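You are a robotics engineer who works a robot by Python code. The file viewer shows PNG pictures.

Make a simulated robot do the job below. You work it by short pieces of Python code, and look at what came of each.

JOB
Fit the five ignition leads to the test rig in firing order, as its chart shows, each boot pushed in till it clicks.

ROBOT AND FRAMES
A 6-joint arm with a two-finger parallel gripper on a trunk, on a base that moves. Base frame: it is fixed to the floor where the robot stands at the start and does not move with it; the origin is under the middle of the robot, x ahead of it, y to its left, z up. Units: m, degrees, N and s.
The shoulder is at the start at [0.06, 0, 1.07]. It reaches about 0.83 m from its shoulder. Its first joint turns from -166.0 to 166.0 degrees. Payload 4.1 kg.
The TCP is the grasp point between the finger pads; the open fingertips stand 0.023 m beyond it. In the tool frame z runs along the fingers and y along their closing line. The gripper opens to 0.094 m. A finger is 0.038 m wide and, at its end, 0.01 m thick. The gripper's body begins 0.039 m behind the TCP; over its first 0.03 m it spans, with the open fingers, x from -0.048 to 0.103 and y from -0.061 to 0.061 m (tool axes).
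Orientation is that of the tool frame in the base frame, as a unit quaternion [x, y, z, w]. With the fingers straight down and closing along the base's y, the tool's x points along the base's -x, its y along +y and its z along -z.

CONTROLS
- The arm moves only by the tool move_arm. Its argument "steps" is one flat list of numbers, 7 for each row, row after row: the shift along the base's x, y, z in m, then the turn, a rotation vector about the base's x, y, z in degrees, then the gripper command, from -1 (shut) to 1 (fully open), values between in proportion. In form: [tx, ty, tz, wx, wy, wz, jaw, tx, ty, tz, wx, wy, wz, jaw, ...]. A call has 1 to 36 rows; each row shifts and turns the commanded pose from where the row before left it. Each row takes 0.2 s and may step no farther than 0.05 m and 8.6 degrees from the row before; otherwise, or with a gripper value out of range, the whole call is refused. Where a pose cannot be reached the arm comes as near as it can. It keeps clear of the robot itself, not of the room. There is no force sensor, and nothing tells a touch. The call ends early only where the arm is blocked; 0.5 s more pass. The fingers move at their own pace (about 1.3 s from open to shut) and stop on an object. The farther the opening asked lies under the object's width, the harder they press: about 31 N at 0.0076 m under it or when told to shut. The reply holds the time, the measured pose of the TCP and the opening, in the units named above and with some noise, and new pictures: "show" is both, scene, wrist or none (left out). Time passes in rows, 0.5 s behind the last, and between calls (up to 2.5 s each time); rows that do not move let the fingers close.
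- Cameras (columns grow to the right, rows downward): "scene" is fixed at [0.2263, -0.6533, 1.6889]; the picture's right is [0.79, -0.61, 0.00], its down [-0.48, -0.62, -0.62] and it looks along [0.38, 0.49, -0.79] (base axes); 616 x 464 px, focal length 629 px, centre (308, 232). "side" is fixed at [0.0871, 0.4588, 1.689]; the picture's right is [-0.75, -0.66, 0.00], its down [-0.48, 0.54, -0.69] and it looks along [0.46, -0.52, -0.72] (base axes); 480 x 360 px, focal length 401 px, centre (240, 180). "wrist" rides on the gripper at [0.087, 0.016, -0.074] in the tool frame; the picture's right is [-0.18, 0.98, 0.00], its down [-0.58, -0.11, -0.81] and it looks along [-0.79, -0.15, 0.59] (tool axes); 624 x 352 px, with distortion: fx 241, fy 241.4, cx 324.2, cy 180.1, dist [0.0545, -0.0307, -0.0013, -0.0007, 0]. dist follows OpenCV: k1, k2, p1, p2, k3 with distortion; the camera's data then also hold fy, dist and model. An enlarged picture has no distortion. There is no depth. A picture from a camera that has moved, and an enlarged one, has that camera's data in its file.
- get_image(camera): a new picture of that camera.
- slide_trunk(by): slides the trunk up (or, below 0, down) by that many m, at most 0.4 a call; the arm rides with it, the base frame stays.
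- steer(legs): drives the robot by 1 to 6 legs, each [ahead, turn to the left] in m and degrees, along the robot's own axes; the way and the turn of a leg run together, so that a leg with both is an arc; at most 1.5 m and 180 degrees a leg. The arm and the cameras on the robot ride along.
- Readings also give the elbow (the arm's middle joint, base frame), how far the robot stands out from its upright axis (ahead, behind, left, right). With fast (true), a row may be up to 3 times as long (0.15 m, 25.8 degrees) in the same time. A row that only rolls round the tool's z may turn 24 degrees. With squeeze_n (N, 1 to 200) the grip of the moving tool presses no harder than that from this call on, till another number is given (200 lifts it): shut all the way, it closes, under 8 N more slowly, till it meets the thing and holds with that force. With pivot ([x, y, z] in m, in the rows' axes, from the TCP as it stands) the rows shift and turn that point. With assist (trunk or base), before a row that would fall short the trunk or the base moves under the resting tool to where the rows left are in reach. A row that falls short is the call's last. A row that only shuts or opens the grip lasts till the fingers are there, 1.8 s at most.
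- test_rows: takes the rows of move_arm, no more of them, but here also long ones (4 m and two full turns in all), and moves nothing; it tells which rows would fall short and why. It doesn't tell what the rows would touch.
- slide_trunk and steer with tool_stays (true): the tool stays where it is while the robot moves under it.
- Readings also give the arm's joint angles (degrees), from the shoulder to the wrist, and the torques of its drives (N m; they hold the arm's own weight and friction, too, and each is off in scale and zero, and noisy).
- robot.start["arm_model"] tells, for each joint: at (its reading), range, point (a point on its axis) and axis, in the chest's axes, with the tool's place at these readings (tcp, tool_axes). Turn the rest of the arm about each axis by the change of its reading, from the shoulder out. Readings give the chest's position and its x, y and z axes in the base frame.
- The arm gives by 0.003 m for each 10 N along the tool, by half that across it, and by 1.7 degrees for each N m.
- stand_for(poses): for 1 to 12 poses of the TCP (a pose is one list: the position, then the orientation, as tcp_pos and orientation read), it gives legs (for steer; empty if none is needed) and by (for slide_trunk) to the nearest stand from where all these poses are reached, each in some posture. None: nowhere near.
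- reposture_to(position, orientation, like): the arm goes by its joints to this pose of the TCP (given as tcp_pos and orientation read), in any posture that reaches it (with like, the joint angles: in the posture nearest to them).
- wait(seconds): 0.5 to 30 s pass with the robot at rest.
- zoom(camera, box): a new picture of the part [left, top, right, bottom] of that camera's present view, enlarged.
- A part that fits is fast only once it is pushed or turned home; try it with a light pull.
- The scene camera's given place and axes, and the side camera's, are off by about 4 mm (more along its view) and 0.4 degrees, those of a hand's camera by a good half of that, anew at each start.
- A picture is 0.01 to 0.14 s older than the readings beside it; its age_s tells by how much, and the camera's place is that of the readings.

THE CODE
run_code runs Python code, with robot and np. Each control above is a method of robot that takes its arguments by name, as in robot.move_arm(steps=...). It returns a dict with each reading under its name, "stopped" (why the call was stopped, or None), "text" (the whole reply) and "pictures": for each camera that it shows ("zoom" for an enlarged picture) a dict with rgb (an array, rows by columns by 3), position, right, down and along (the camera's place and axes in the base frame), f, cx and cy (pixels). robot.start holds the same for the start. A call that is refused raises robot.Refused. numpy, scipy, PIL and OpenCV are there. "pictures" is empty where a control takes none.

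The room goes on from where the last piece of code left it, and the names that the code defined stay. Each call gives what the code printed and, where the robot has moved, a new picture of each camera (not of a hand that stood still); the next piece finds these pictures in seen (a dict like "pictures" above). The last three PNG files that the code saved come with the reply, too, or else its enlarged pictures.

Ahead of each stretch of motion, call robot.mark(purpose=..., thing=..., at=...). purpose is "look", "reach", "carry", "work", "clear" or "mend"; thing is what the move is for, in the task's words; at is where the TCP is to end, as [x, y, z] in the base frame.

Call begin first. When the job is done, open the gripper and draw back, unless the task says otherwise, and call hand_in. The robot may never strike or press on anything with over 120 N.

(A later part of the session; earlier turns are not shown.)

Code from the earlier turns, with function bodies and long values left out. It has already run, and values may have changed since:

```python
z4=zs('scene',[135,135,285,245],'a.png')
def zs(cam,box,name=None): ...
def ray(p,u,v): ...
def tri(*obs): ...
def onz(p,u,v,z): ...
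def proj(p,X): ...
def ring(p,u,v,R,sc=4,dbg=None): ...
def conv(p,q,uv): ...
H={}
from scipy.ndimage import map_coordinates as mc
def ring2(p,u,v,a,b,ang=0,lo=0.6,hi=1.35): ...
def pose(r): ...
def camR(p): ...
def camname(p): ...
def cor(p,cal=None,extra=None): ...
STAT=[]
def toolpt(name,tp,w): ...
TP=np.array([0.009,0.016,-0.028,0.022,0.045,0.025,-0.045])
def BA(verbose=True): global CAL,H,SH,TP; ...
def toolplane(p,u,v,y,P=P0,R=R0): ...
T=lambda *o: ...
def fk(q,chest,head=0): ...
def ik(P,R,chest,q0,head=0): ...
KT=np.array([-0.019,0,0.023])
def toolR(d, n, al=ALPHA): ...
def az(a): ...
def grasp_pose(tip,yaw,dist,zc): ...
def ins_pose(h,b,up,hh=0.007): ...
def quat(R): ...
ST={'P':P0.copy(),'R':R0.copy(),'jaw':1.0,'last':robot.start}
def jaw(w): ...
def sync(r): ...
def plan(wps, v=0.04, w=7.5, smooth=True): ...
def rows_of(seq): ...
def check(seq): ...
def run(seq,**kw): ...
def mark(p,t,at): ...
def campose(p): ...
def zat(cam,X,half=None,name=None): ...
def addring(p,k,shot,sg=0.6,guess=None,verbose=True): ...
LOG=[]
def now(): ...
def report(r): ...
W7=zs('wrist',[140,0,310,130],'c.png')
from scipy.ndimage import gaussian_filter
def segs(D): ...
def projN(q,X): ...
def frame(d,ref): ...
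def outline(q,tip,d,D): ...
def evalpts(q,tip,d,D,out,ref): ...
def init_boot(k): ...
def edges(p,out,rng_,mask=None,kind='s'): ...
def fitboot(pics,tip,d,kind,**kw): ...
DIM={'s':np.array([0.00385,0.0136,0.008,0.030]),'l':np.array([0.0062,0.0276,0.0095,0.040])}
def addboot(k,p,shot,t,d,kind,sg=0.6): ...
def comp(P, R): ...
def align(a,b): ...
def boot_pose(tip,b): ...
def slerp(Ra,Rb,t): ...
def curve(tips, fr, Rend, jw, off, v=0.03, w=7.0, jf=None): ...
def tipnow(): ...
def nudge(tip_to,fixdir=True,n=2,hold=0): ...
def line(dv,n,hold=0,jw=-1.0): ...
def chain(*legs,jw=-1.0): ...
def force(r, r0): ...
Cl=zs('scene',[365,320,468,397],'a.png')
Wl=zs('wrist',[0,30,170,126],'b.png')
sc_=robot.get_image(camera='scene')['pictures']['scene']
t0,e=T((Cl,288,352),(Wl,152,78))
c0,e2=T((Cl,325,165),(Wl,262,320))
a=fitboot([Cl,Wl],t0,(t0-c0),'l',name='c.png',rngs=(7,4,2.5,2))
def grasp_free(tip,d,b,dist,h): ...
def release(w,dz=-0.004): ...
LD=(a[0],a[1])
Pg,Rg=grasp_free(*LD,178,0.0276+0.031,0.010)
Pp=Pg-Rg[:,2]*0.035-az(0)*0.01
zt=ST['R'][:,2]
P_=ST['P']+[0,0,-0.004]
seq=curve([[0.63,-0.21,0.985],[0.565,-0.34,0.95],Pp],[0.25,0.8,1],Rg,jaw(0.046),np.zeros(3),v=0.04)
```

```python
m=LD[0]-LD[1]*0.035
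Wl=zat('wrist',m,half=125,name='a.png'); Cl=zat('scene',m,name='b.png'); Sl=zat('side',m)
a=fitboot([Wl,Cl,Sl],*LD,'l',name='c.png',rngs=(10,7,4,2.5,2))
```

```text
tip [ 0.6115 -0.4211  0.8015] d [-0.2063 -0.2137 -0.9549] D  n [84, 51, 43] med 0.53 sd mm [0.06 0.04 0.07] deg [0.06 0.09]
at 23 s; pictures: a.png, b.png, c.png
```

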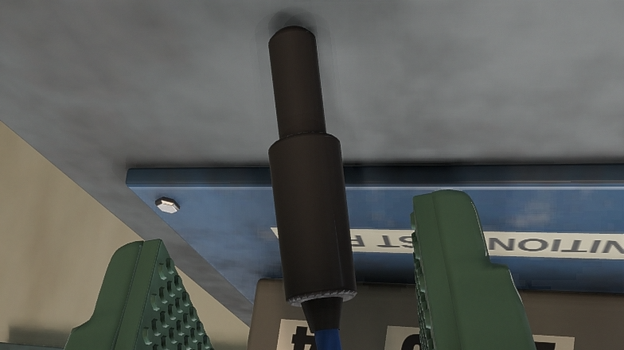

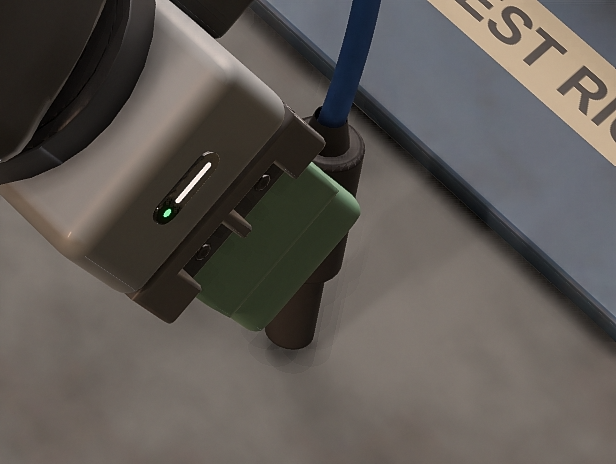

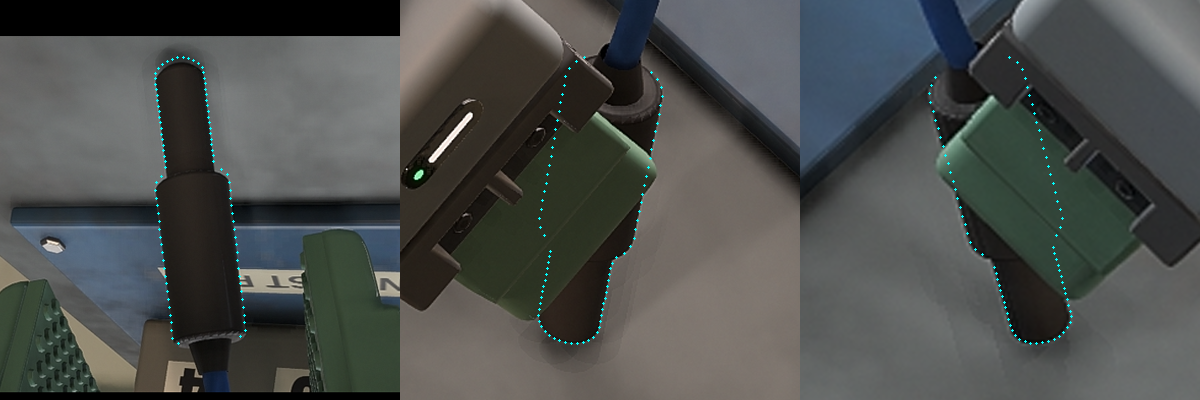

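```python
LD=(a[0],a[1])
Pg,Rg=grasp_free(*LD,178,0.0276+0.031,0.010); Pc,Rc=comp(Pg,Rg)
mark('reach','long boot of the first blue ignition lead',Pg)
seq=plan([(Pc,Rc,jaw(0.046),0.015)]); seq+=[(Pc,Rc,-1.0)]
r=run(seq)
m=LD[0]-LD[1]*0.03
Wl=zat('wrist',m,half=110,name='a.png'); Cl=zat('scene',m); Sl=zat('side',m)
a=fitboot([Wl,Cl,Sl],*LD,'l',name='c.png',rngs=(7,4,2.5,2))
P,R=now(); BT={'tip':R.T@(a[0]-P),'d':R.T@a[1],'kind':'l'}; print(BT)
```

```text
t 25.2 stop None tcp [ 0.6052 -0.4055  0.8665] err mm [-0.6  0.5  0.7] rot [-0.3  -0.01 -0.11] w 0.0177 q [49.3, 31.8, 0.0, 96.4, 29.0, 25.7, -74.0] tq [-0.13, -11.67, 0.05, -7.35, 0.18, -0.55, -0.02] chest [0.1494, -0.0004, 0.9522]
   cam-pose [ 0.6061 -0.405   0.8661] err mm [0.29 0.99 0.25] rot [-0.29  0.02 -0.01]
tip [ 0.6125 -0.4204  0.7991] d [-0.2109 -0.1995 -0.9569] D  n [52, 41, 20] med 0.27 sd mm [0.07 0.03 0.09] deg [0.06 0.12]
{'tip': array([0.0266, 0.0008, 0.0637]), 'd': array([0.6451, 0.0203, 0.7639]), 'kind': 'l'}
at 25 s; pictures: scene, wrist, side, a.png, c.png
```

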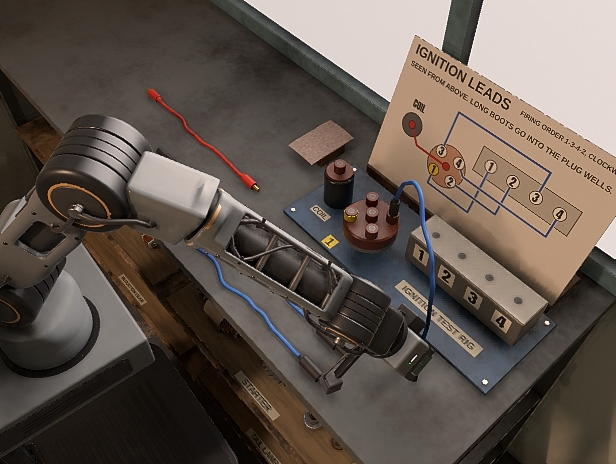

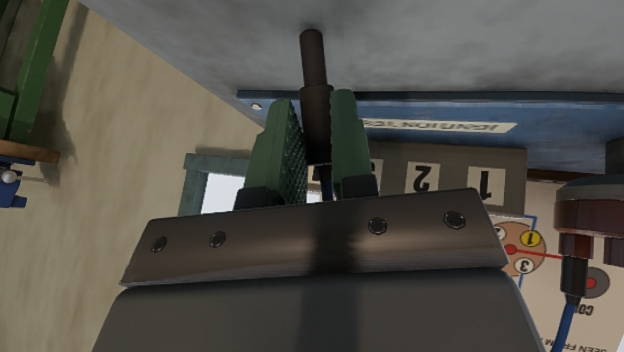

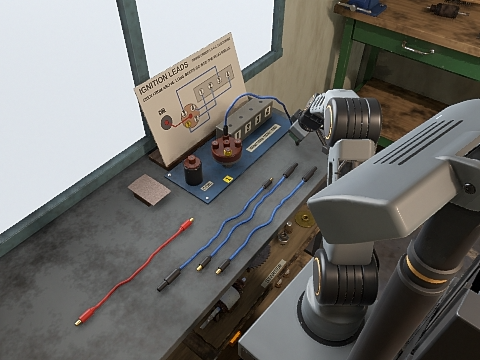

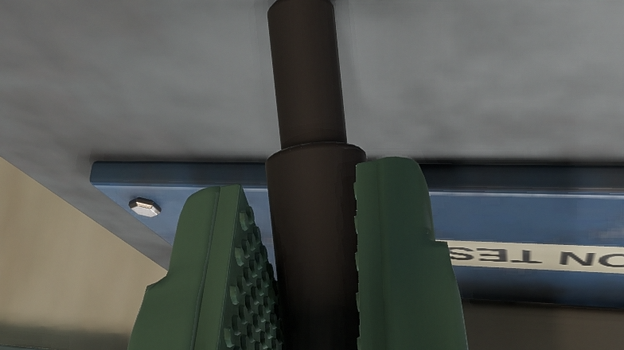

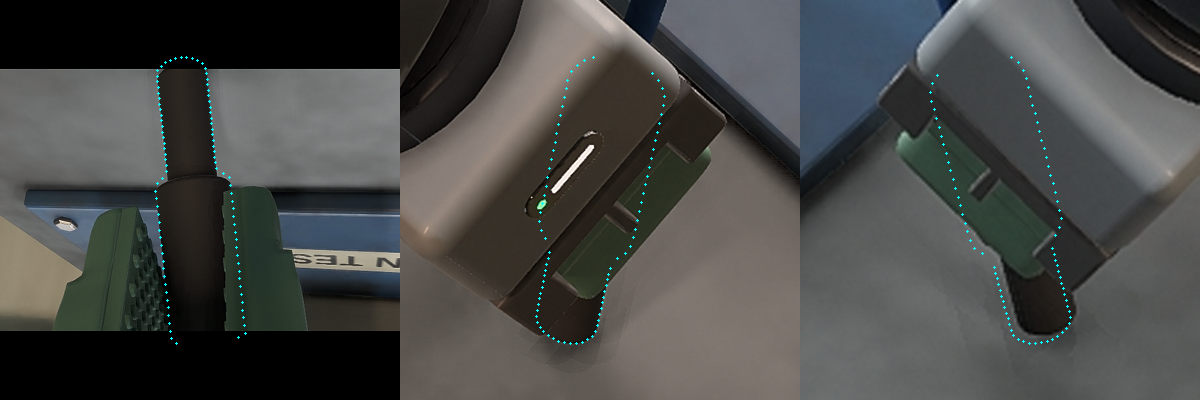

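```python
t_=R.T@(LD[0]-P); d_=R.T@LD[1]; t_[1]=0; d_[1]=0; BT={'tip':t_,'d':d_/np.linalg.norm(d_),'kind':'l'}; print(BT)
tgt=H['w4']+[0,0,0.006]; Pe,Re=boot_pose(tgt,176)
seq=curve([[0.62,-0.422,0.835],[0.69,-0.432,0.893],[0.775,-0.442,0.90],tgt+[0,0,0.007],tgt],[0.1,0.7,1,1,1],Re,-1.0,BT['tip'])
check(seq)
mark('carry','long boot of the first blue ignition lead to plug well 4',Pe)
r=run(seq); TQ0=r['joint torques']
def hoverfit(k,cams,rngs=(7,4,2.5,2),sd=0.03):
    t,d=tipnow(); L=0.012 if BT['kind']=='l' else 0.004
    pics=[zat('wrist',t+[0,0,L],half=100 if BT['kind']=='l' else 70,name='a.png')]+[zat(c,t+[0,0,L+0.006],name='b.png') for c in cams]
    a=fitboot(pics,t,d,BT['kind'],name='c.png',rngs=rngs,sd=sd); P,R=now()
    print('in hand',R.T@(a[0]-P),R.T@a[1],'was',BT['tip'],BT['d']); print('offset mm',(a[0]-H[k])*1e3,'dir',a[1]); return a,pics
a,pics=hoverfit('w4',['side'])
```

```text
{'tip': array([0.0264, 0.    , 0.0613]), 'd': array([0.6411, 0.    , 0.7674]), 'kind': 'l'}
rows 9 max dq 12.9 max err 0.0 min pitch 30 end q [ 44.  60.   0.  36.  30.  56. -51.]
t 27.5 stop None tcp [ 0.7753 -0.4418  0.9441] err mm [ 0.3  0.8 -1.1] rot [-0.22 -0.03 -0.1 ] w 0.0176 q [43.7, 59.6, 0.0, 36.3, 29.9, 55.2, -50.7] tq [0.05, -15.23, -0.2, -8.46, 0.44, -0.56, 0.06] chest [0.1495, -0.0005, 0.9522]
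   cam-pose [ 0.7759 -0.4432  0.9447] err mm [ 0.87 -0.61 -0.47] rot [-0.05 -0.12  0.04]
tip [ 0.7946 -0.4437  0.8809] d [ 0.0092  0.0106 -0.9999] D  n [52, 41] med 0.47 sd mm [0.12 0.05 0.07] deg [0.14 0.25]
in hand [0.0267 0.0008 0.0609] [0.6363 0.0119 0.7714] was [0.0264 0.     0.0613] [0.6411 0.     0.7674]
offset mm [0.5718 0.1979 5.7516] dir [ 0.0092  0.0106 -0.9999]
at 27 s; pictures: scene, wrist, side, a.png, b.png, c.png
```

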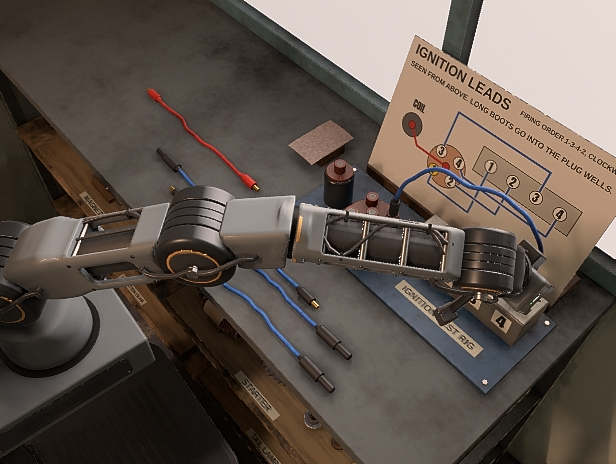

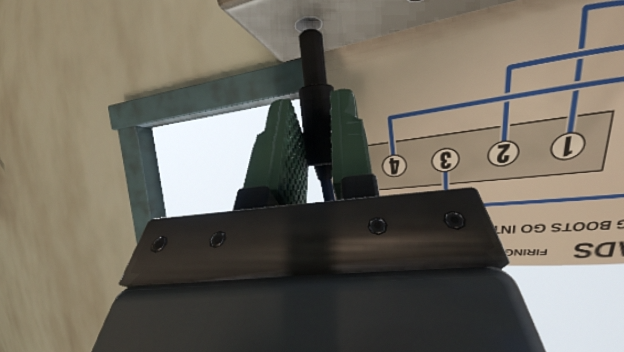

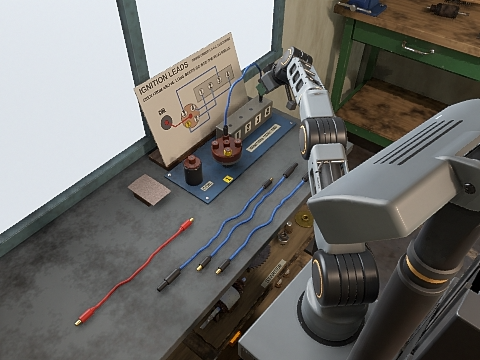

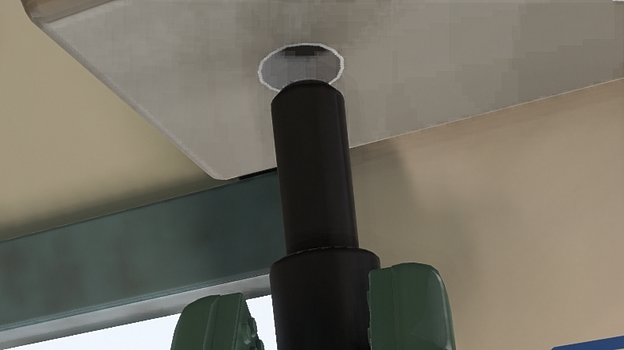

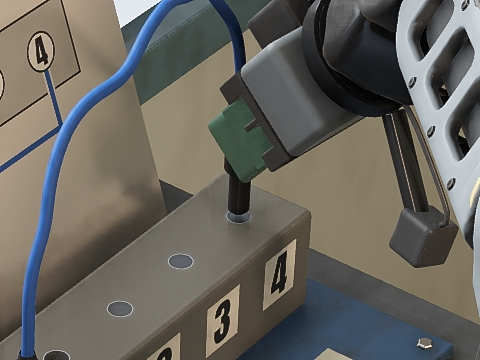

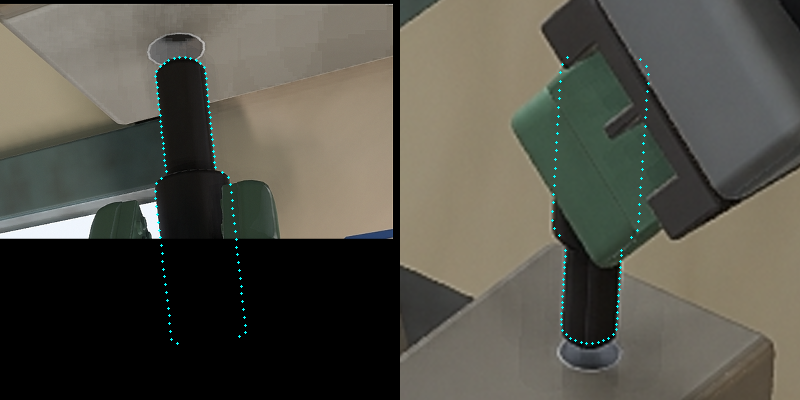

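```python
def ringoff(p,k):
    addring(p,k,99); o=STAT.pop(); q=cor(p); o_,d_=ray(q,o[2],o[3]); e=H[k]-o_; e=d_*(e@d_)-e; print('ring seen off by mm',e*1e3); return e
e=ringoff(pics[0],'w4')
def insert(k,a,label,over=0.013,eoff=np.zeros(3)):
    global TQ0
    P,R=now(); BT['tip']=R.T@(a[0]-P); BT['d']=R.T@a[1]; L=DIM[BT['kind']][1]+0.0002
    h=H[k]+eoff*[1,1,0]; mark('work',label,h+[0,0,-L]-R@BT['tip'])
    s1=nudge(h+[0,0,0.002],fixdir=np.degrees(np.arccos(-a[1][2]))>1.2,n=1); Pn,Rn,_=s1[-1]
    r=run(s1+[(Pn+[0,0,-0.004*i],Rn,-1.0) for i in(1,2)])
    t,d=tipnow(); print('entered',(t-H[k])*1e3,force(r,TQ0))
    if (t-H[k])[2]>-0.003: print('NOT ENTERED'); return False
    cz=(ST['P']+ST['R']@BT['tip']-H[k])[2]; dz=-L-over-cz
    r=run(chain(([0,0,dz],int(np.ceil(-dz/0.005)))))
    t,d=tipnow(); print('pressed',(t-H[k])*1e3,force(r,TQ0))
    zat('wrist',H[k]+[0,0,0.002],half=52,name='a.png')
    return (t-H[k])[2]<-L+0.0012
def pull(k,label,up=0.004):
    L=DIM[BT['kind']][1]+0.0002; cz=(ST['P']+ST['R']@BT['tip']-H[k])[2]; dz=-L+up-cz
    mark('work',label,ST['P']+[0,0,dz]); r=run(chain(([0,0,dz],4)))
    t,d=tipnow(); print('pulled',(t-H[k])*1e3,force(r,TQ0)); zat('wrist',H[k]+[0,0,0.002],half=52,name='b.png')
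if abs(e[1])<0.0006:
    ok=insert('w4',a,'push the long boot into plug well 4',eoff=e)
    print(ok)
    if ok: pull('w4','light pull on the boot in plug well 4')
```

```text
w4 [300.6343  67.97  ] (43.8, 85.3) [50.9 86.8] diff [0.3389 6.8711]
ring seen off by mm [ 0.4413 -0.1764  0.8406]
t 28.6 stop None tcp [ 0.7741 -0.4428  0.9336] err mm [-0.8  0.2  0.2] rot [-0.18 -0.03 -0.21] w 0.0176 q [43.7, 59.8, 0.0, 37.7, 30.4, 53.8, -51.7] tq [-0.11, -15.22, -0.27, -8.42, 0.44, -0.55, 0.01] chest [0.1494, -0.0005, 0.9522]
   cam-pose [ 0.775  -0.4439  0.9343] err mm [ 0.15 -0.95  0.84] rot [-0.1  -0.09 -0.08]
entered [-0.3166 -0.618  -4.7062] [ 0.104   0.1754 -0.0271]
t 30.5 stop None tcp [ 0.7731 -0.4415  0.9112] err mm [-1.8  1.5 13. ] rot [-0.56 -1.36  0.03] w 0.0176 q [43.8, 59.7, 0.0, 42.4, 33.4, 49.3, -55.7] tq [0.83, -4.92, -0.22, 0.41, -0.95, 1.17, 0.02] chest [0.1475, 0.0002, 0.9533]
   cam-pose [ 0.7743 -0.443   0.9105] err mm [-0.58  0.   12.27] rot [-0.48 -1.23  0.11]
pressed [  0.2281  -0.0234 -28.1124] [ -7.1547   4.0083 -13.6535]
True
t 31.5 stop None tcp [ 0.7748 -0.4427  0.9121] err mm [-0.1  0.3 -3.1] rot [-0.04 -0.04  0.08] w 0.0176 q [43.8, 60.1, 0.0, 40.8, 32.0, 51.0, -54.1] tq [1.34, -18.1, -0.17, -9.87, 0.32, -0.98, -0.01] chest [0.1498, -0.0013, 0.9514]
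   cam-pose [ 0.7751 -0.4419  0.9111] err mm [ 0.23  1.11 -4.13] rot [ 0.08 -0.08  0.11]
pulled [ -0.249    1.7126 -27.9093] [-1.8571 -0.8705  3.9319]
at 32 s; pictures: scene, wrist, side, a.png, b.png
```

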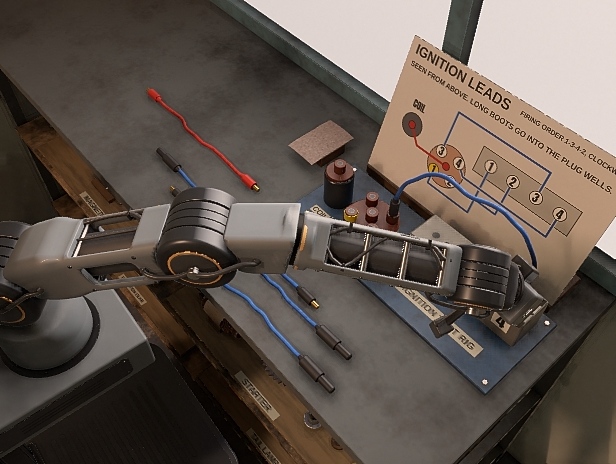

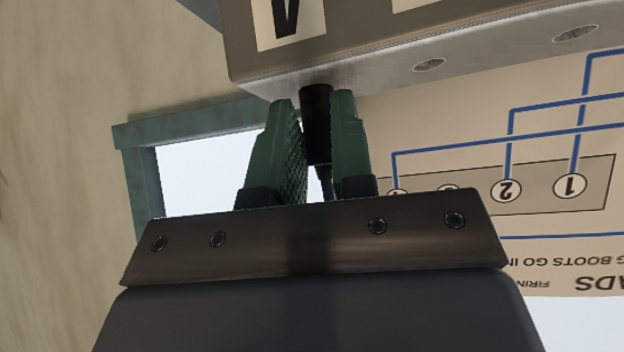

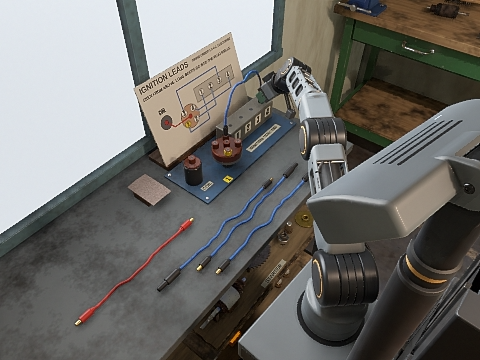

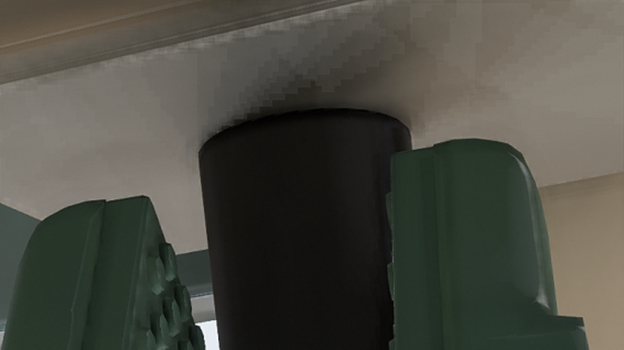

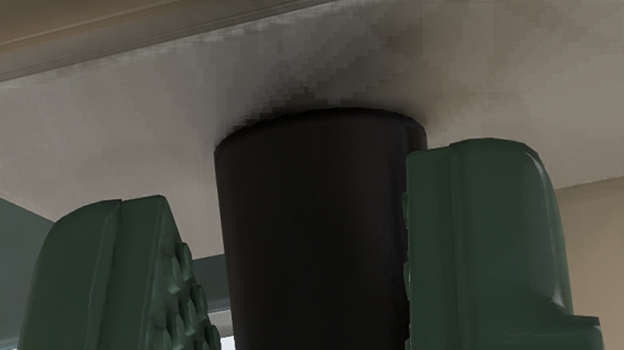

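```python
def flat(t,d): return np.r_[(t-d*0.0)[:2],0.808],np.degrees(np.arctan2(d[1],d[0]))
Sn=zat('side',H['bB_s'])
t,d=init_boot('B_s'); a=fitboot([z4,Sn,W7],t,d,'s',rngs=(4,2.5,2),name='c.png')
tipB,yawB=flat(a[0],a[1]); print(tipB,yawB)
def letgo(label,w,back=0.045):
    zt=ST['R'][:,2]; P_=ST['P']+[0,0,-0.004]; mark('clear',label,P_-zt*back)
    return run(release(w)+[(P_-zt*0.012,ST['R'],jaw(w)),(P_-zt*back,ST['R'],jaw(w))])
r=letgo('long boot in plug well 4',0.034)
Pg,Rg=grasp_pose(tipB,yawB,0.0136+0.023,0.8008)
seq=curve([[0.64,-0.33,0.965],[0.54,-0.05,0.93],Pg+[0,-0.005,0.035],Pg+[0,0,0.008],Pg+[0,0,0.002],Pg],[0.15,0.7,1,1,1,1],Rg,jaw(0.034),np.zeros(3),v=0.04); check(seq)
mark('reach','short boot of the second blue ignition lead',Pg)
r=run(seq)
def graspfit(tip,d,kind,cams):
    m=np.array(tip)-np.array(d)*(0.02 if kind=='s' else 0.03)
    pics=[zat('wrist',m,half=85 if kind=='s' else 130,name='a.png')]+[zat(c,m,name='b.png') for c in cams]
    a=fitboot(pics,tip,d,kind,name='c.png',rngs=(5,3,2),sd=0.03,sp=0.003); P,R=now(); print('in hand',R.T@(a[0]-P),R.T@a[1],'K',P+R@KT); return a
a=graspfit(tipB,az(yawB),'s',['side'])
```

```text
tip [0.5166 0.1361 0.8075] d [-0.0828  0.9966 -0.0029] D  n [75, 84, 84] med 0.25 sd mm [0.03 0.04 0.06] deg [0.09 0.14]
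[0.5166 0.1361 0.808 ] 94.75146105256547
t 33.2 stop None tcp [ 0.7464 -0.4418  0.9446] err mm [ 0.3 -0.8 -1.1] rot [-0.   -0.04 -0.03] w 0.0344 q [45.6, 52.0, 0.0, 50.1, 33.3, 51.1, -56.7] tq [-0.31, -15.07, -0.09, -8.35, 0.37, -0.41, 0.03] chest [0.1497, -0.0014, 0.9516]
   cam-pose [ 0.7458 -0.4411  0.9451] err mm [-0.3  -0.15 -0.68] rot [ 0.05 -0.01  0.09]
rows 23 max dq 14.1 max err 0.0 min pitch 47 end q [  7.  21.   0. 133.  61.  59.  30.]
t 38.1 stop None tcp [0.5206 0.0958 0.8311] err mm [0.6 1.6 1. ] rot [-0.02 -0.05  0.14] w 0.0344 q [7.0, 20.9, 0.0, 133.3, 60.5, 59.6, 29.7] tq [0.11, -7.84, -0.21, -4.62, 0.33, 0.91, 0.02] chest [0.1494, -0.0012, 0.9517]
   cam-pose [0.5207 0.0943 0.8303] err mm [0.68 0.08 0.17] rot [ 0.1  -0.12  0.08]
tip [0.5164 0.1364 0.8081] d [-0.077   0.997   0.0057] D  n [69, 70] med 0.34 sd mm [0.04 0.07 0.12] deg [0.13 0.34]
in hand [ 0.0101 -0.0008  0.0467] [0.6458 0.0073 0.7634] K [0.5203 0.0998 0.801 ]
at 38 s; pictures: scene, wrist, side, a.png, b.png, c.png
```

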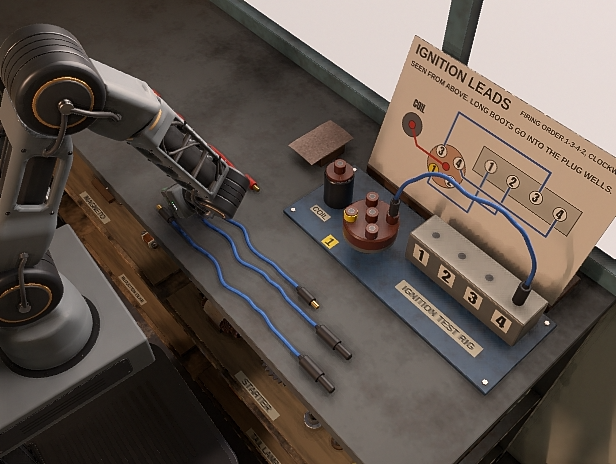

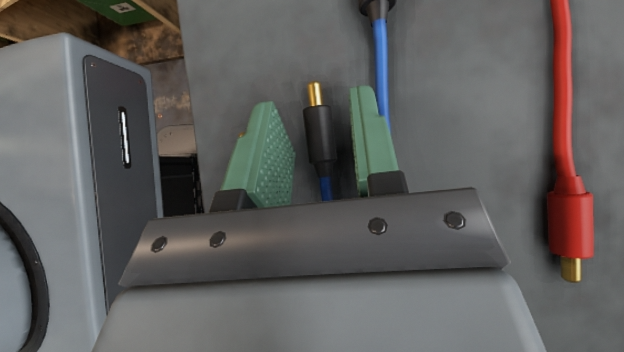

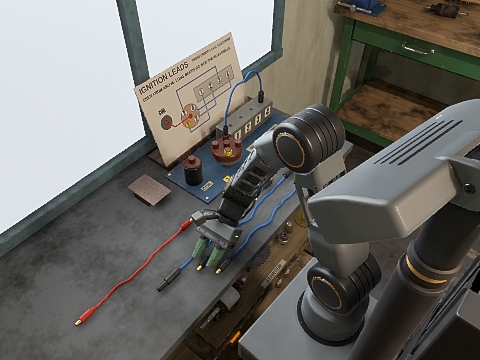

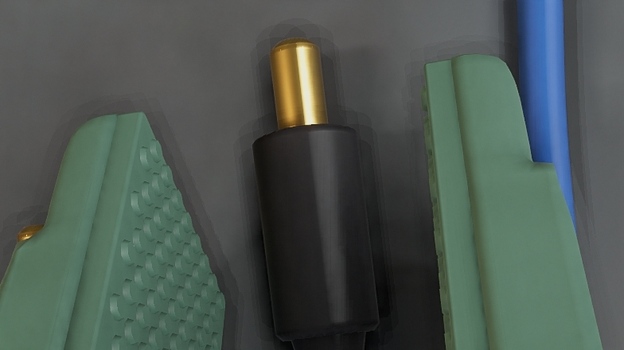

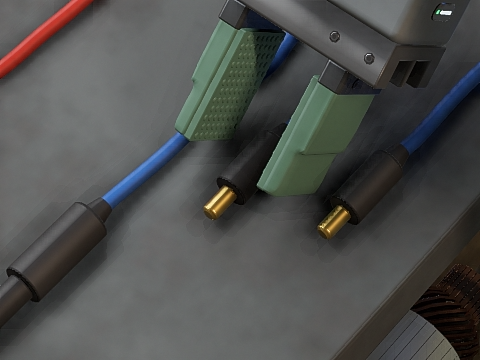

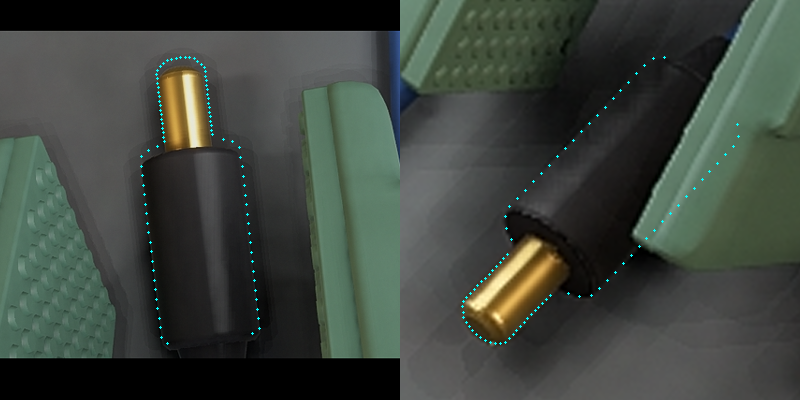

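```python
P,R=now(); print(P,ST['mP'])
m=tipB-az(yawB)*0.02
Wq=zat('wrist',m,half=85,name='a.png'); Sq=zat('side',m,name='b.png')
aw=fitboot([Wq],tipB,az(yawB),'s',rngs=(12,7,4,2),sd=0.005,extra=lambda t,d:np.array([(t[2]-0.808)/0.0001]),name='c.png')
as_=fitboot([Sq],tipB,az(yawB),'s',rngs=(4,2),sd=0.005,extra=lambda t,d:np.array([(t[2]-0.808)/0.0001]))
print(R.T@(aw[0]-P))
for nm in(('r1',0,-1),('r2',0,-1)): print(proj(cor(Sq),P+R@toolpt(nm,TP,0.034)))
print(np.mean([l[0] for l in LOG],0)*1e3,np.std([l[0] for l in LOG],0)*1e3,np.degrees(np.mean([l[1] for l in LOG],0)),len(LOG))
```

```text
[0.5207 0.0943 0.8303] [0.5207 0.0943 0.8303]
tip [0.5161 0.1354 0.8067] d [-0.0827  0.9966 -0.0011] D  n [90] med 0.57 sd mm [0.07 0.08 0.26] deg [0.11 0.26]
tip [0.5164 0.1364 0.808 ] d [-0.0802  0.9968  0.0039] D  n [70] med 0.21 sd mm [0.08 0.09 0.1 ] deg [0.3  0.29]
[ 0.0084 -0.0012  0.0469]
[371.0961  58.3919]
[336.719   36.4841]
[ 0.3796 -0.3085 -0.7198] [0.6541 0.9527 1.0943] [0.0925 0.0189 0.0283] 17
at 38 s; pictures: a.png, b.png, c.png
```

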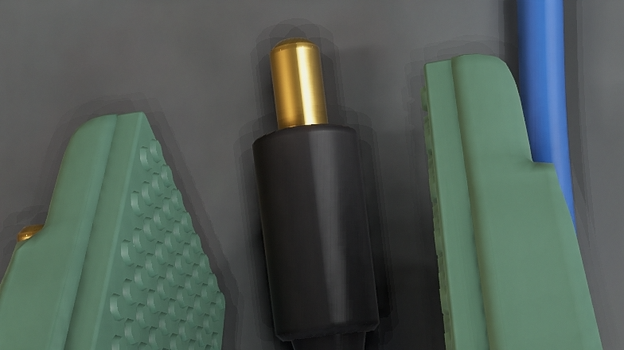

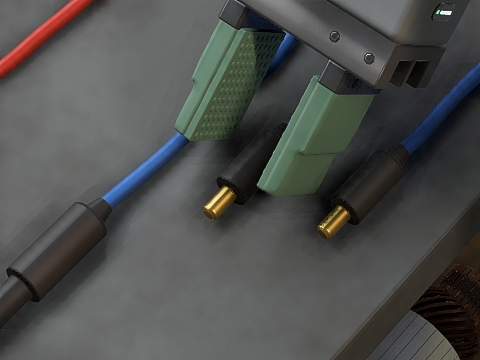

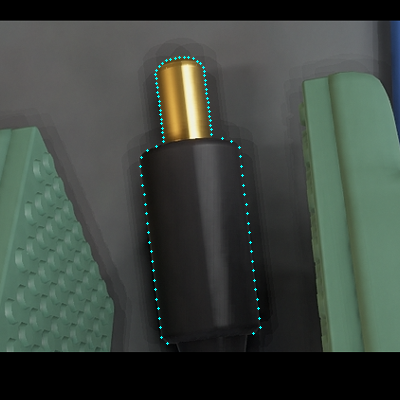

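```python
def ringfix(p,k,R_=12):
    q=cor(p); rad=0.00463 if k[0]!='w' else 0.00715
    g=p['rgb'].astype(float); g=gaussian_filter(g[...,1]+g[...,2],0.7)
    A=np.array([az(a) for a in np.arange(0,360,4.)]); U=projN(q,H[k]+rad*A)-0.5
    Tn=np.roll(U,-1,0)-np.roll(U,1,0); N=np.c_[Tn[:,1],-Tn[:,0]]; N/=np.linalg.norm(N,axis=1)[:,None]
    w=max(2.5,0.0005*q['f']/((H[k]-q['position'])@q['along']))
    def score(o):
        v=lambda X:mc(g,[X[:,1]+o[1],X[:,0]+o[0]],order=1,mode='nearest')
        return np.clip(v(U)-np.maximum(v(U+w*N),v(U-w*N)),-10,90).mean()
    best=max(((score((x,y)),x,y) for x in np.arange(-R_,R_+.1,1) for y in np.arange(-R_,R_+.1,1)))
    best=max(((score((best[1]+x,best[2]+y)),best[1]+x,best[2]+y) for x in np.arange(-1,1.1,.2) for y in np.arange(-1,1.1,.2)))
    z=(H[k]-q['position'])@q['along']; sh=(best[1]*q['right']+best[2]*q['down'])*z/q['f']
    print(camname(p),'ring score',round(best[0],1),'px',np.round(best[1:],1),'mm',np.round(sh*1e3,2)); return sh,best[0]
def hoverfit(k,cams,rngs=(7,4,2.5,2),sd=0.03):
    t,d=tipnow(); L=0.010 if BT['kind']=='l' else 0.003
    pics=[zat('wrist',t+[0,0,L],half=105 if BT['kind']=='l' else 70,name='a.png')]+[zat(c,t+[0,0,L+0.006],name='b.png') for c in cams]
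    sh,sc=ringfix(pics[0],k,16); P,R=now()
    for p in pics[1:]: ringfix(p,k,3)
    p0=dict(pics[0]); p0['position']=p0['position']-sh; pics[0]=p0
    a=fitboot(pics,t-sh,d,BT['kind'],name='c.png',rngs=rngs,sd=sd,sp=0.002)
    print('in hand',R.T@(a[0]-P+sh),R.T@a[1],'was',BT['tip'],BT['d']); print('offset mm',(a[0]-H[k])*1e3,'dir',a[1]); return a,pics
mark('reach','short boot of the second blue ignition lead',Pg)
BT={'tip':np.array([0.0086,0,0.0470]),'d':np.array([0.643,0,0.766]),'kind':'s'}
r=run([(ST['P'],ST['R'],-1.0)])
if 0.012<r['grip_width']<0.0165:
    tgt=H['t3']+[0,0,0.006]; Pe,Re=boot_pose(tgt,138)
    seq=curve([[0.517,0.13,0.845],[0.56,0.03,0.935],[0.695,-0.122,0.94],tgt+[0,0,0.011],tgt+[0,0,0.002],tgt],[0.03,0.5,0.95,1,1,1],Re,-1.0,BT['tip']); check(seq)
    mark('carry','short boot of the second blue ignition lead to distributor tower 3',Pe)
    r=run(seq); TQ0=r['joint torques']
    a,pics=hoverfit('t3',['scene'])
```

```text
t 39.1 stop None tcp [0.5207 0.0958 0.8311] err mm [0.7 1.6 1. ] rot [-0.02 -0.05  0.14] w 0.014 q [7.0, 20.8, 0.0, 133.3, 60.5, 59.5, 29.7] tq [-0.2, -7.8, -0.47, -4.32, 0.36, 0.96, 0.0] chest [0.1494, -0.0012, 0.9517]
   cam-pose [0.5207 0.0944 0.8303] err mm [0.7  0.15 0.16] rot [ 0.08 -0.13  0.08]
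rows 19 max dq 7.5 max err 0.0 min pitch 29 end q [ 10.  19.   0. 104. -45.  29.  67.]
t 43.3 stop None tcp [ 0.724  -0.1505  0.9469] err mm [-0.6  0.8 -0.8] rot [ 0.02 -0.05  0.13] w 0.014 q [9.8, 18.6, 0.0, 104.4, -44.4, 29.0, 66.2] tq [0.34, -9.66, -0.28, -7.96, -0.24, -0.3, -0.06] chest [0.1494, -0.0012, 0.9517]
   cam-pose [ 0.7254 -0.1507  0.9477] err mm [ 0.74  0.58 -0.07] rot [ 0.1  -0.    0.24]
wrist ring score 90.0 px [7.2 4.6] mm [0.6  0.54 0.67]
scene ring score 67.1 px [ 0.2 -0. ] mm [ 0.04 -0.03  0.  ]
tip [ 0.7421 -0.1661  0.9058] d [ 0.0046  0.0181 -0.9998] D  n [53, 53] med 0.59 sd mm [0.05 0.06 0.04] deg [0.16 0.16]
in hand [0.009  0.0004 0.0463] [0.6487 0.0153 0.7609] was [0.0086 0.     0.047 ] [0.643 0.    0.766]
offset mm [-0.0987  0.9664  5.5386] dir [ 0.0046  0.0181 -0.9998]
at 43 s; pictures: scene, wrist, side, a.png, b.png, c.png
```

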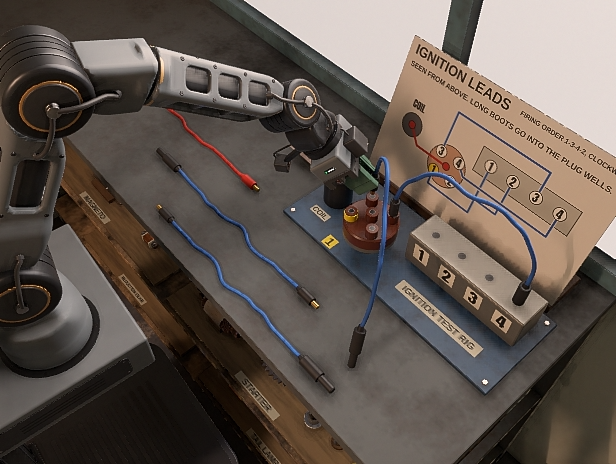

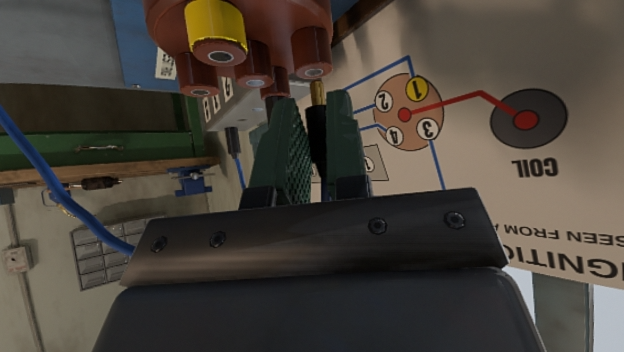

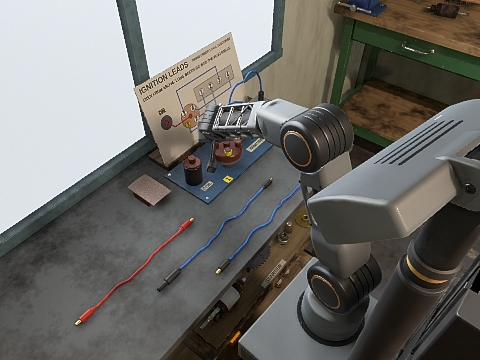

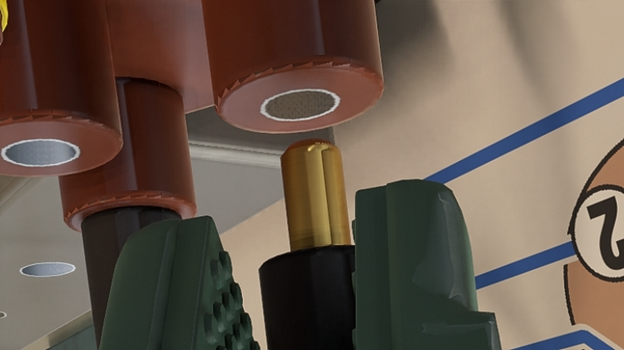

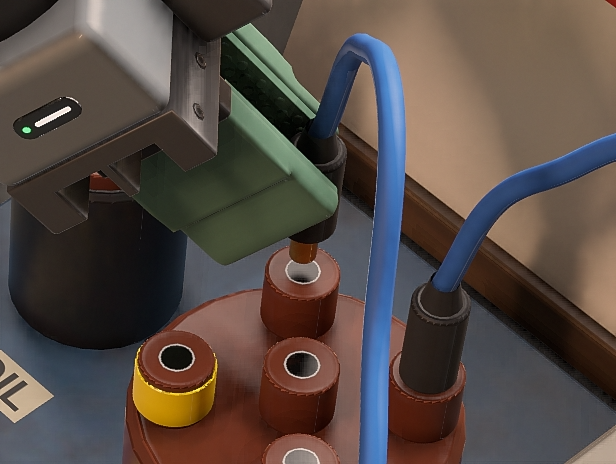

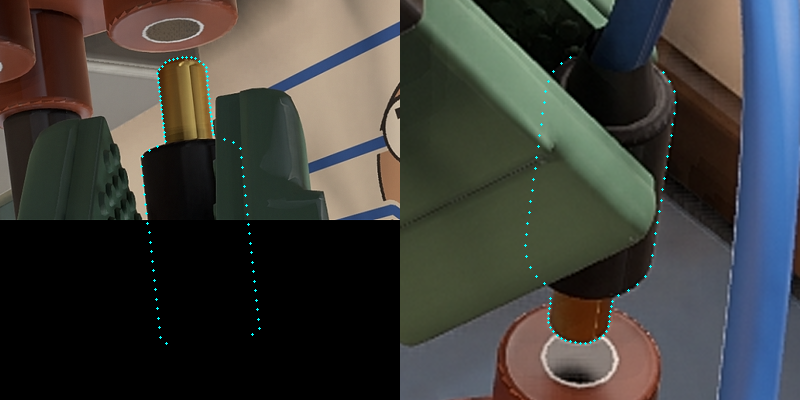

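```python
ok=insert('t3',a,'push the short boot into distributor tower 3'); print(ok)
if ok: pull('t3','light pull on the boot in tower 3')
Cl=zs('scene',[305,305,408,382],'c.png')
```

```text
t 44.3 stop None tcp [ 0.725  -0.151   0.9405] err mm [0.3 1.2 4.3] rot [-0.19 -0.4  -0.04] w 0.014 q [9.8, 19.4, 0.0, 104.8, -46.9, 28.0, 68.9] tq [-0.16, -7.19, 0.08, -4.99, 0.07, -0.24, 0.02] chest [0.1484, 0.0, 0.952]
   cam-pose [ 0.7245 -0.152   0.9386] err mm [-0.2   0.23  2.36] rot [-0.05 -0.51  0.08]
entered [-0.6146 -0.5006 -3.3866] [-2.4522  1.8537 -4.399 ]
t 45.6 stop None tcp [ 0.7219 -0.1515  0.9281] err mm [-2.8  0.7 12.8] rot [-0.7  -1.09  0.25] w 0.014 q [9.8, 20.5, 0.0, 106.2, -51.9, 26.0, 74.2] tq [0.28, -1.53, -0.2, 0.39, 0.69, 0.48, 0.07] chest [0.1471, -0.0001, 0.9512]
   cam-pose [ 0.7242 -0.1507  0.9268] err mm [-0.56  1.55 11.52] rot [-0.58 -1.11  0.24]
pressed [ -0.4991   0.4796 -14.7916] [ -6.1617   2.2881 -14.1603]
True
t 46.6 stop None tcp [ 0.7243 -0.1504  0.9283] err mm [-0.4  1.8 -4. ] rot [0.33 0.34 0.05] w 0.014 q [10.0, 20.2, 0.0, 105.5, -47.2, 27.1, 69.4] tq [1.83, -12.41, -0.33, -9.27, -0.55, 0.09, -0.01] chest [0.1493, 0.0005, 0.9519]
   cam-pose [ 0.7249 -0.1518  0.9286] err mm [ 0.18  0.47 -3.68] rot [0.42 0.18 0.33]
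pulled [ -0.6745   0.1587 -13.6422] [-2.6915 -1.9029  5.2234]
at 47 s; pictures: scene, wrist, side, a.png, b.png, c.png
```

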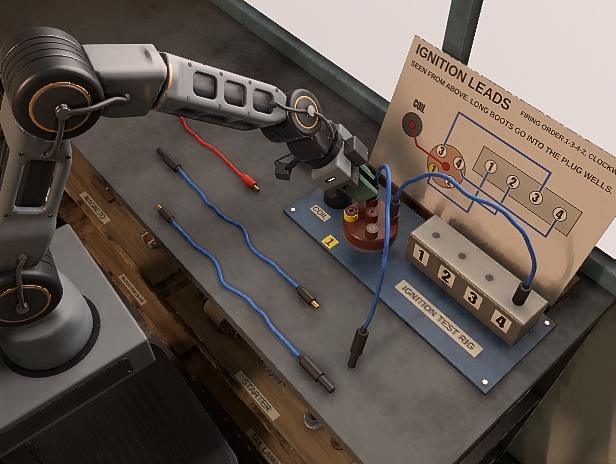

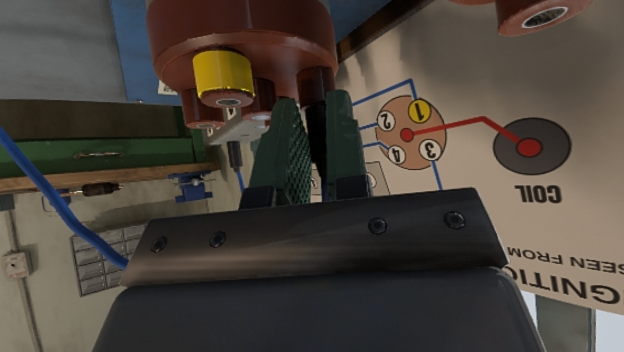

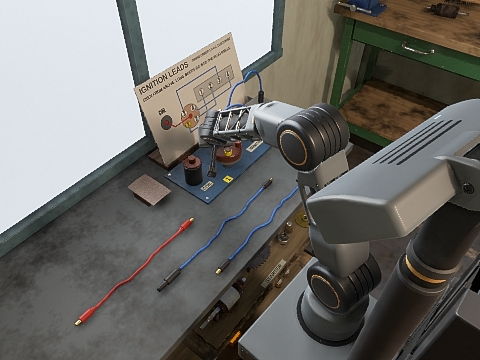

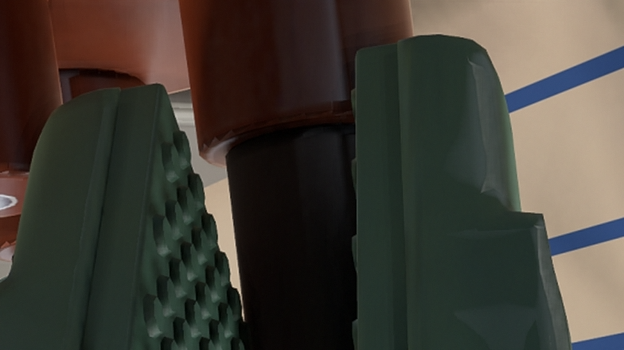

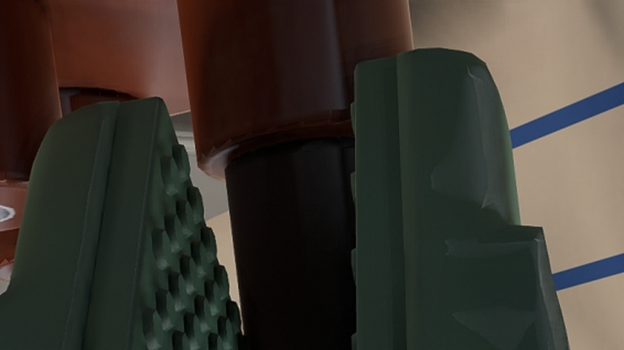

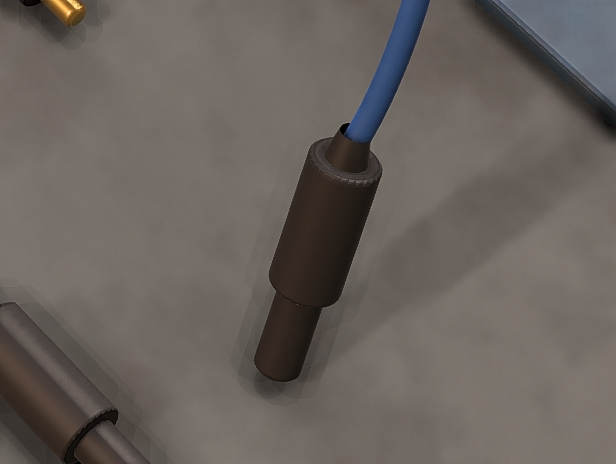

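```python
q=cor(Cl); t0=onz(q,277,362,0.802); o,dr=ray(q,345,162)
bq=dr@(o-t0); disc=bq*bq-((o-t0)@(o-t0)-0.0676**2); cands=[o+dr*(-bq+s_*np.sqrt(disc)) for s_ in(1,-1)]; print(t0,cands)
c0=max(cands,key=lambda c:c[2])
a=fitboot([Cl],t0,t0-c0,'l',rngs=(7,4,2.5,2),extra=lambda t,d:np.array([(t[2]-0.802)/0.0003]),name='c.png')
LD=(a[0],a[1])
Pg,Rg=grasp_free(*LD,180,0.0276+0.031,0.010); Pp=Pg-Rg[:,2]*0.035-az(0)*0.012; print(Pg,Pp)
r=letgo('short boot in distributor tower 3',0.028)
seq=curve([[0.61,-0.145,0.985],[0.525,-0.24,0.955],Pp],[0.25,0.8,1],Rg,jaw(0.046),np.zeros(3),v=0.04); check(seq)
mark('reach','long boot of the second blue ignition lead',Pp)
r=run(seq)
m=LD[0]-LD[1]*0.035
Wl=zat('wrist',m,half=135,name='a.png'); Cl2=zat('scene',m,name='b.png')
a=fitboot([Wl,Cl2],*LD,'l',name='c.png',rngs=(14,10,7,4,2.5,2))
```

```text
[ 0.5523 -0.3466  0.802 ] [array([ 0.6081, -0.3096,  0.7924]), array([ 0.5778, -0.3367,  0.8638])]
tip [ 0.5511 -0.3477  0.8019] d [-0.4122 -0.1749 -0.8941] D  n [87] med 0.3 sd mm [0.13 0.12 0.34] deg [0.13 0.16]
[ 0.5599 -0.335   0.8669] [ 0.5384 -0.3285  0.9   ]
t 48.6 stop None tcp [ 0.7045 -0.1332  0.9626] err mm [ 1.3 -0.3 -0.2] rot [-0.01  0.27 -0.22] w 0.0276 q [7.7, 13.9, 0.0, 108.2, -44.4, 31.2, 67.6] tq [0.14, -8.91, -0.31, -8.15, -0.14, -0.32, -0.02] chest [0.149, 0.0004, 0.9523]
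   cam-pose [ 0.7051 -0.1324  0.9612] err mm [ 1.93  0.44 -1.56] rot [ 0.1   0.11 -0.03]
rows 9 max dq 21.1 max err 0.0 min pitch 30 end q [ 46.  16.   0. 112.   7.  34. -53.]
t 51.1 stop None tcp [ 0.5361 -0.3314  0.8982] err mm [-2.3 -2.9 -1.8] rot [-0.14 -0.18 -0.13] w 0.0454 q [46.7, 15.5, 0.0, 112.1, 7.3, 33.7, -53.7] tq [-0.46, -8.66, -0.27, -7.21, 0.08, -0.31, 0.0] chest [0.1502, -0.0008, 0.9525]
   cam-pose [ 0.5357 -0.3306  0.8987] err mm [-2.7  -2.13 -1.28] rot [ 0.07 -0.14  0.08]
tip [ 0.5513 -0.3474  0.801 ] d [-0.4123 -0.1939 -0.8902] D  n [92, 54] med 0.16 sd mm [0.05 0.03 0.07] deg [0.05 0.11]
at 51 s; pictures: scene, wrist, side, a.png, b.png, c.png
```

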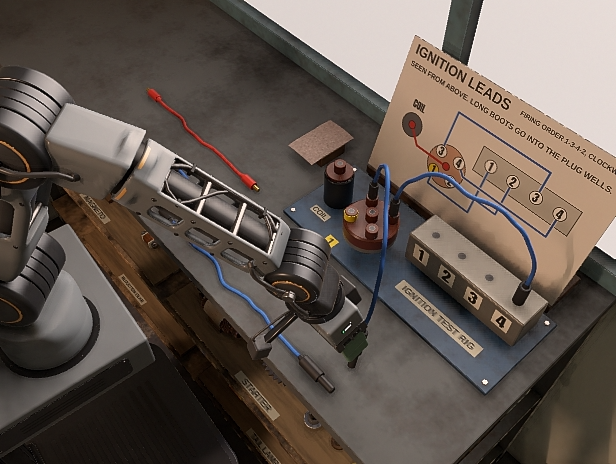

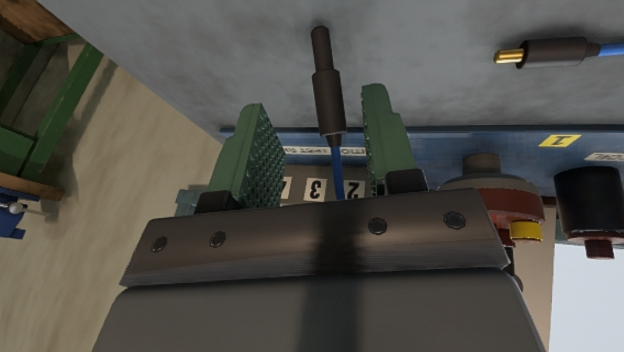

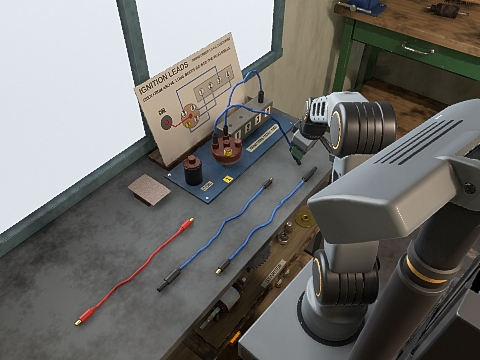

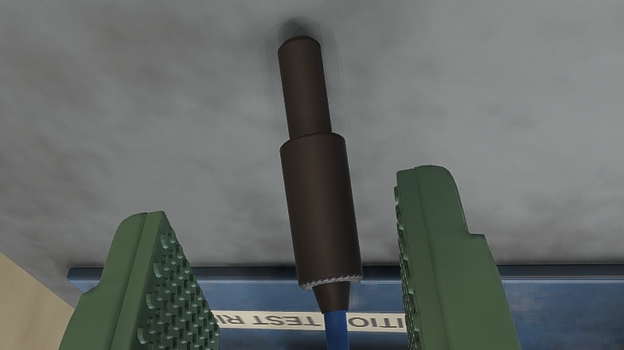

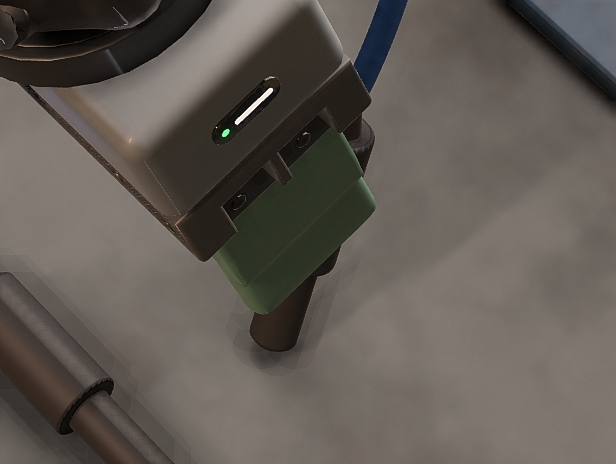

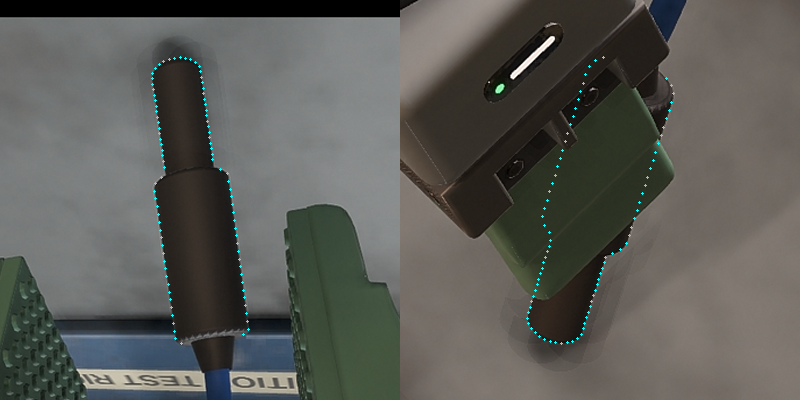

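```python
P,R=now(); print('settled err',(P-ST['P'])*1e3)
LD=(a[0],a[1])
Pg,Rg=grasp_free(*LD,180,0.0276+0.031,0.010); Pc=Pg-0.4*(P-ST['P'])
mark('reach','long boot of the second blue ignition lead',Pg)
seq=plan([(Pc,Rg,jaw(0.046),0.015)]); seq+=[(Pc,Rg,-1.0)]
r=run(seq)
P,R=now(); t_=R.T@(LD[0]-P); d_=R.T@LD[1]; print(t_,d_); t_[1]=0.0005; d_[1]=0.006; BT={'tip':t_,'d':d_/np.linalg.norm(d_),'kind':'l'}
if 0.016<r['grip_width']<0.0195:
    tgt=H['w3']+[0,0,0.007]; Pe,Re=boot_pose(tgt,178)
    seq=curve([[0.562,-0.349,0.835],[0.66,-0.37,0.893],[0.765,-0.386,0.895],tgt+[0,0,0.005],tgt],[0.1,0.7,1,1,1],Re,-1.0,BT['tip']); check(seq)
    mark('carry','long boot of the second blue ignition lead to plug well 3',Pe)
    r=run(seq); TQ0=r['joint torques']
    a,pics=hoverfit('w3',['side'])
```

```text
settled err [-2.7005 -2.1281 -1.2767]
t 52.9 stop None tcp [ 0.5605 -0.332   0.8649] err mm [-0.7  0.4 -1.4] rot [-0.21  0.03 -0.1 ] w 0.0171 q [44.2, 21.5, 0.0, 110.3, 4.6, 28.5, -49.7] tq [0.13, -9.65, -0.13, -6.95, 0.06, -0.51, 0.0] chest [0.1502, -0.0007, 0.9525]
   cam-pose [ 0.5603 -0.3328  0.8651] err mm [-0.9  -0.33 -1.21] rot [-0.2   0.   -0.03]
[ 0.0263 -0.0004  0.0609] [0.6427 0.003  0.7661]
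rows 11 max dq 9.3 max err 0.0 min pitch 33 end q [ 40.  48.   0.  58.  33.  46. -56.]
t 55.5 stop None tcp [ 0.7716 -0.3882  0.9457] err mm [-0.4  0.2 -0.1] rot [-0.18 -0.15 -0.26] w 0.0171 q [40.3, 47.4, 0.0, 58.1, 33.4, 45.7, -55.8] tq [0.08, -14.74, 0.06, -8.02, 0.43, -0.64, 0.0] chest [0.1502, -0.0008, 0.9525]
   cam-pose [ 0.7717 -0.3885  0.9444] err mm [-0.27 -0.16 -1.36] rot [-0.06 -0.25 -0.25]
wrist ring score 69.2 px [ 0.8 -6.2] mm [ 0.11  0.25 -1.06]
side ring score 37.2 px [-0.   0.2] mm [-0.05  0.06 -0.08]
tip [ 0.7904 -0.3904  0.8833] d [ 0.0011 -0.0103 -0.9999] D  n [57, 46] med 0.31 sd mm [0.11 0.04 0.07] deg [0.13 0.3 ]
in hand [ 0.0258 -0.0004  0.0596] [ 0.6449 -0.0032  0.7643] was [0.0263 0.0005 0.0609] [0.6427 0.006  0.7661]
offset mm [-0.5458 -1.4384  8.1257] dir [ 0.0011 -0.0103 -0.9999]
at 55 s; pictures: scene, wrist, side, a.png, b.png, c.png
```

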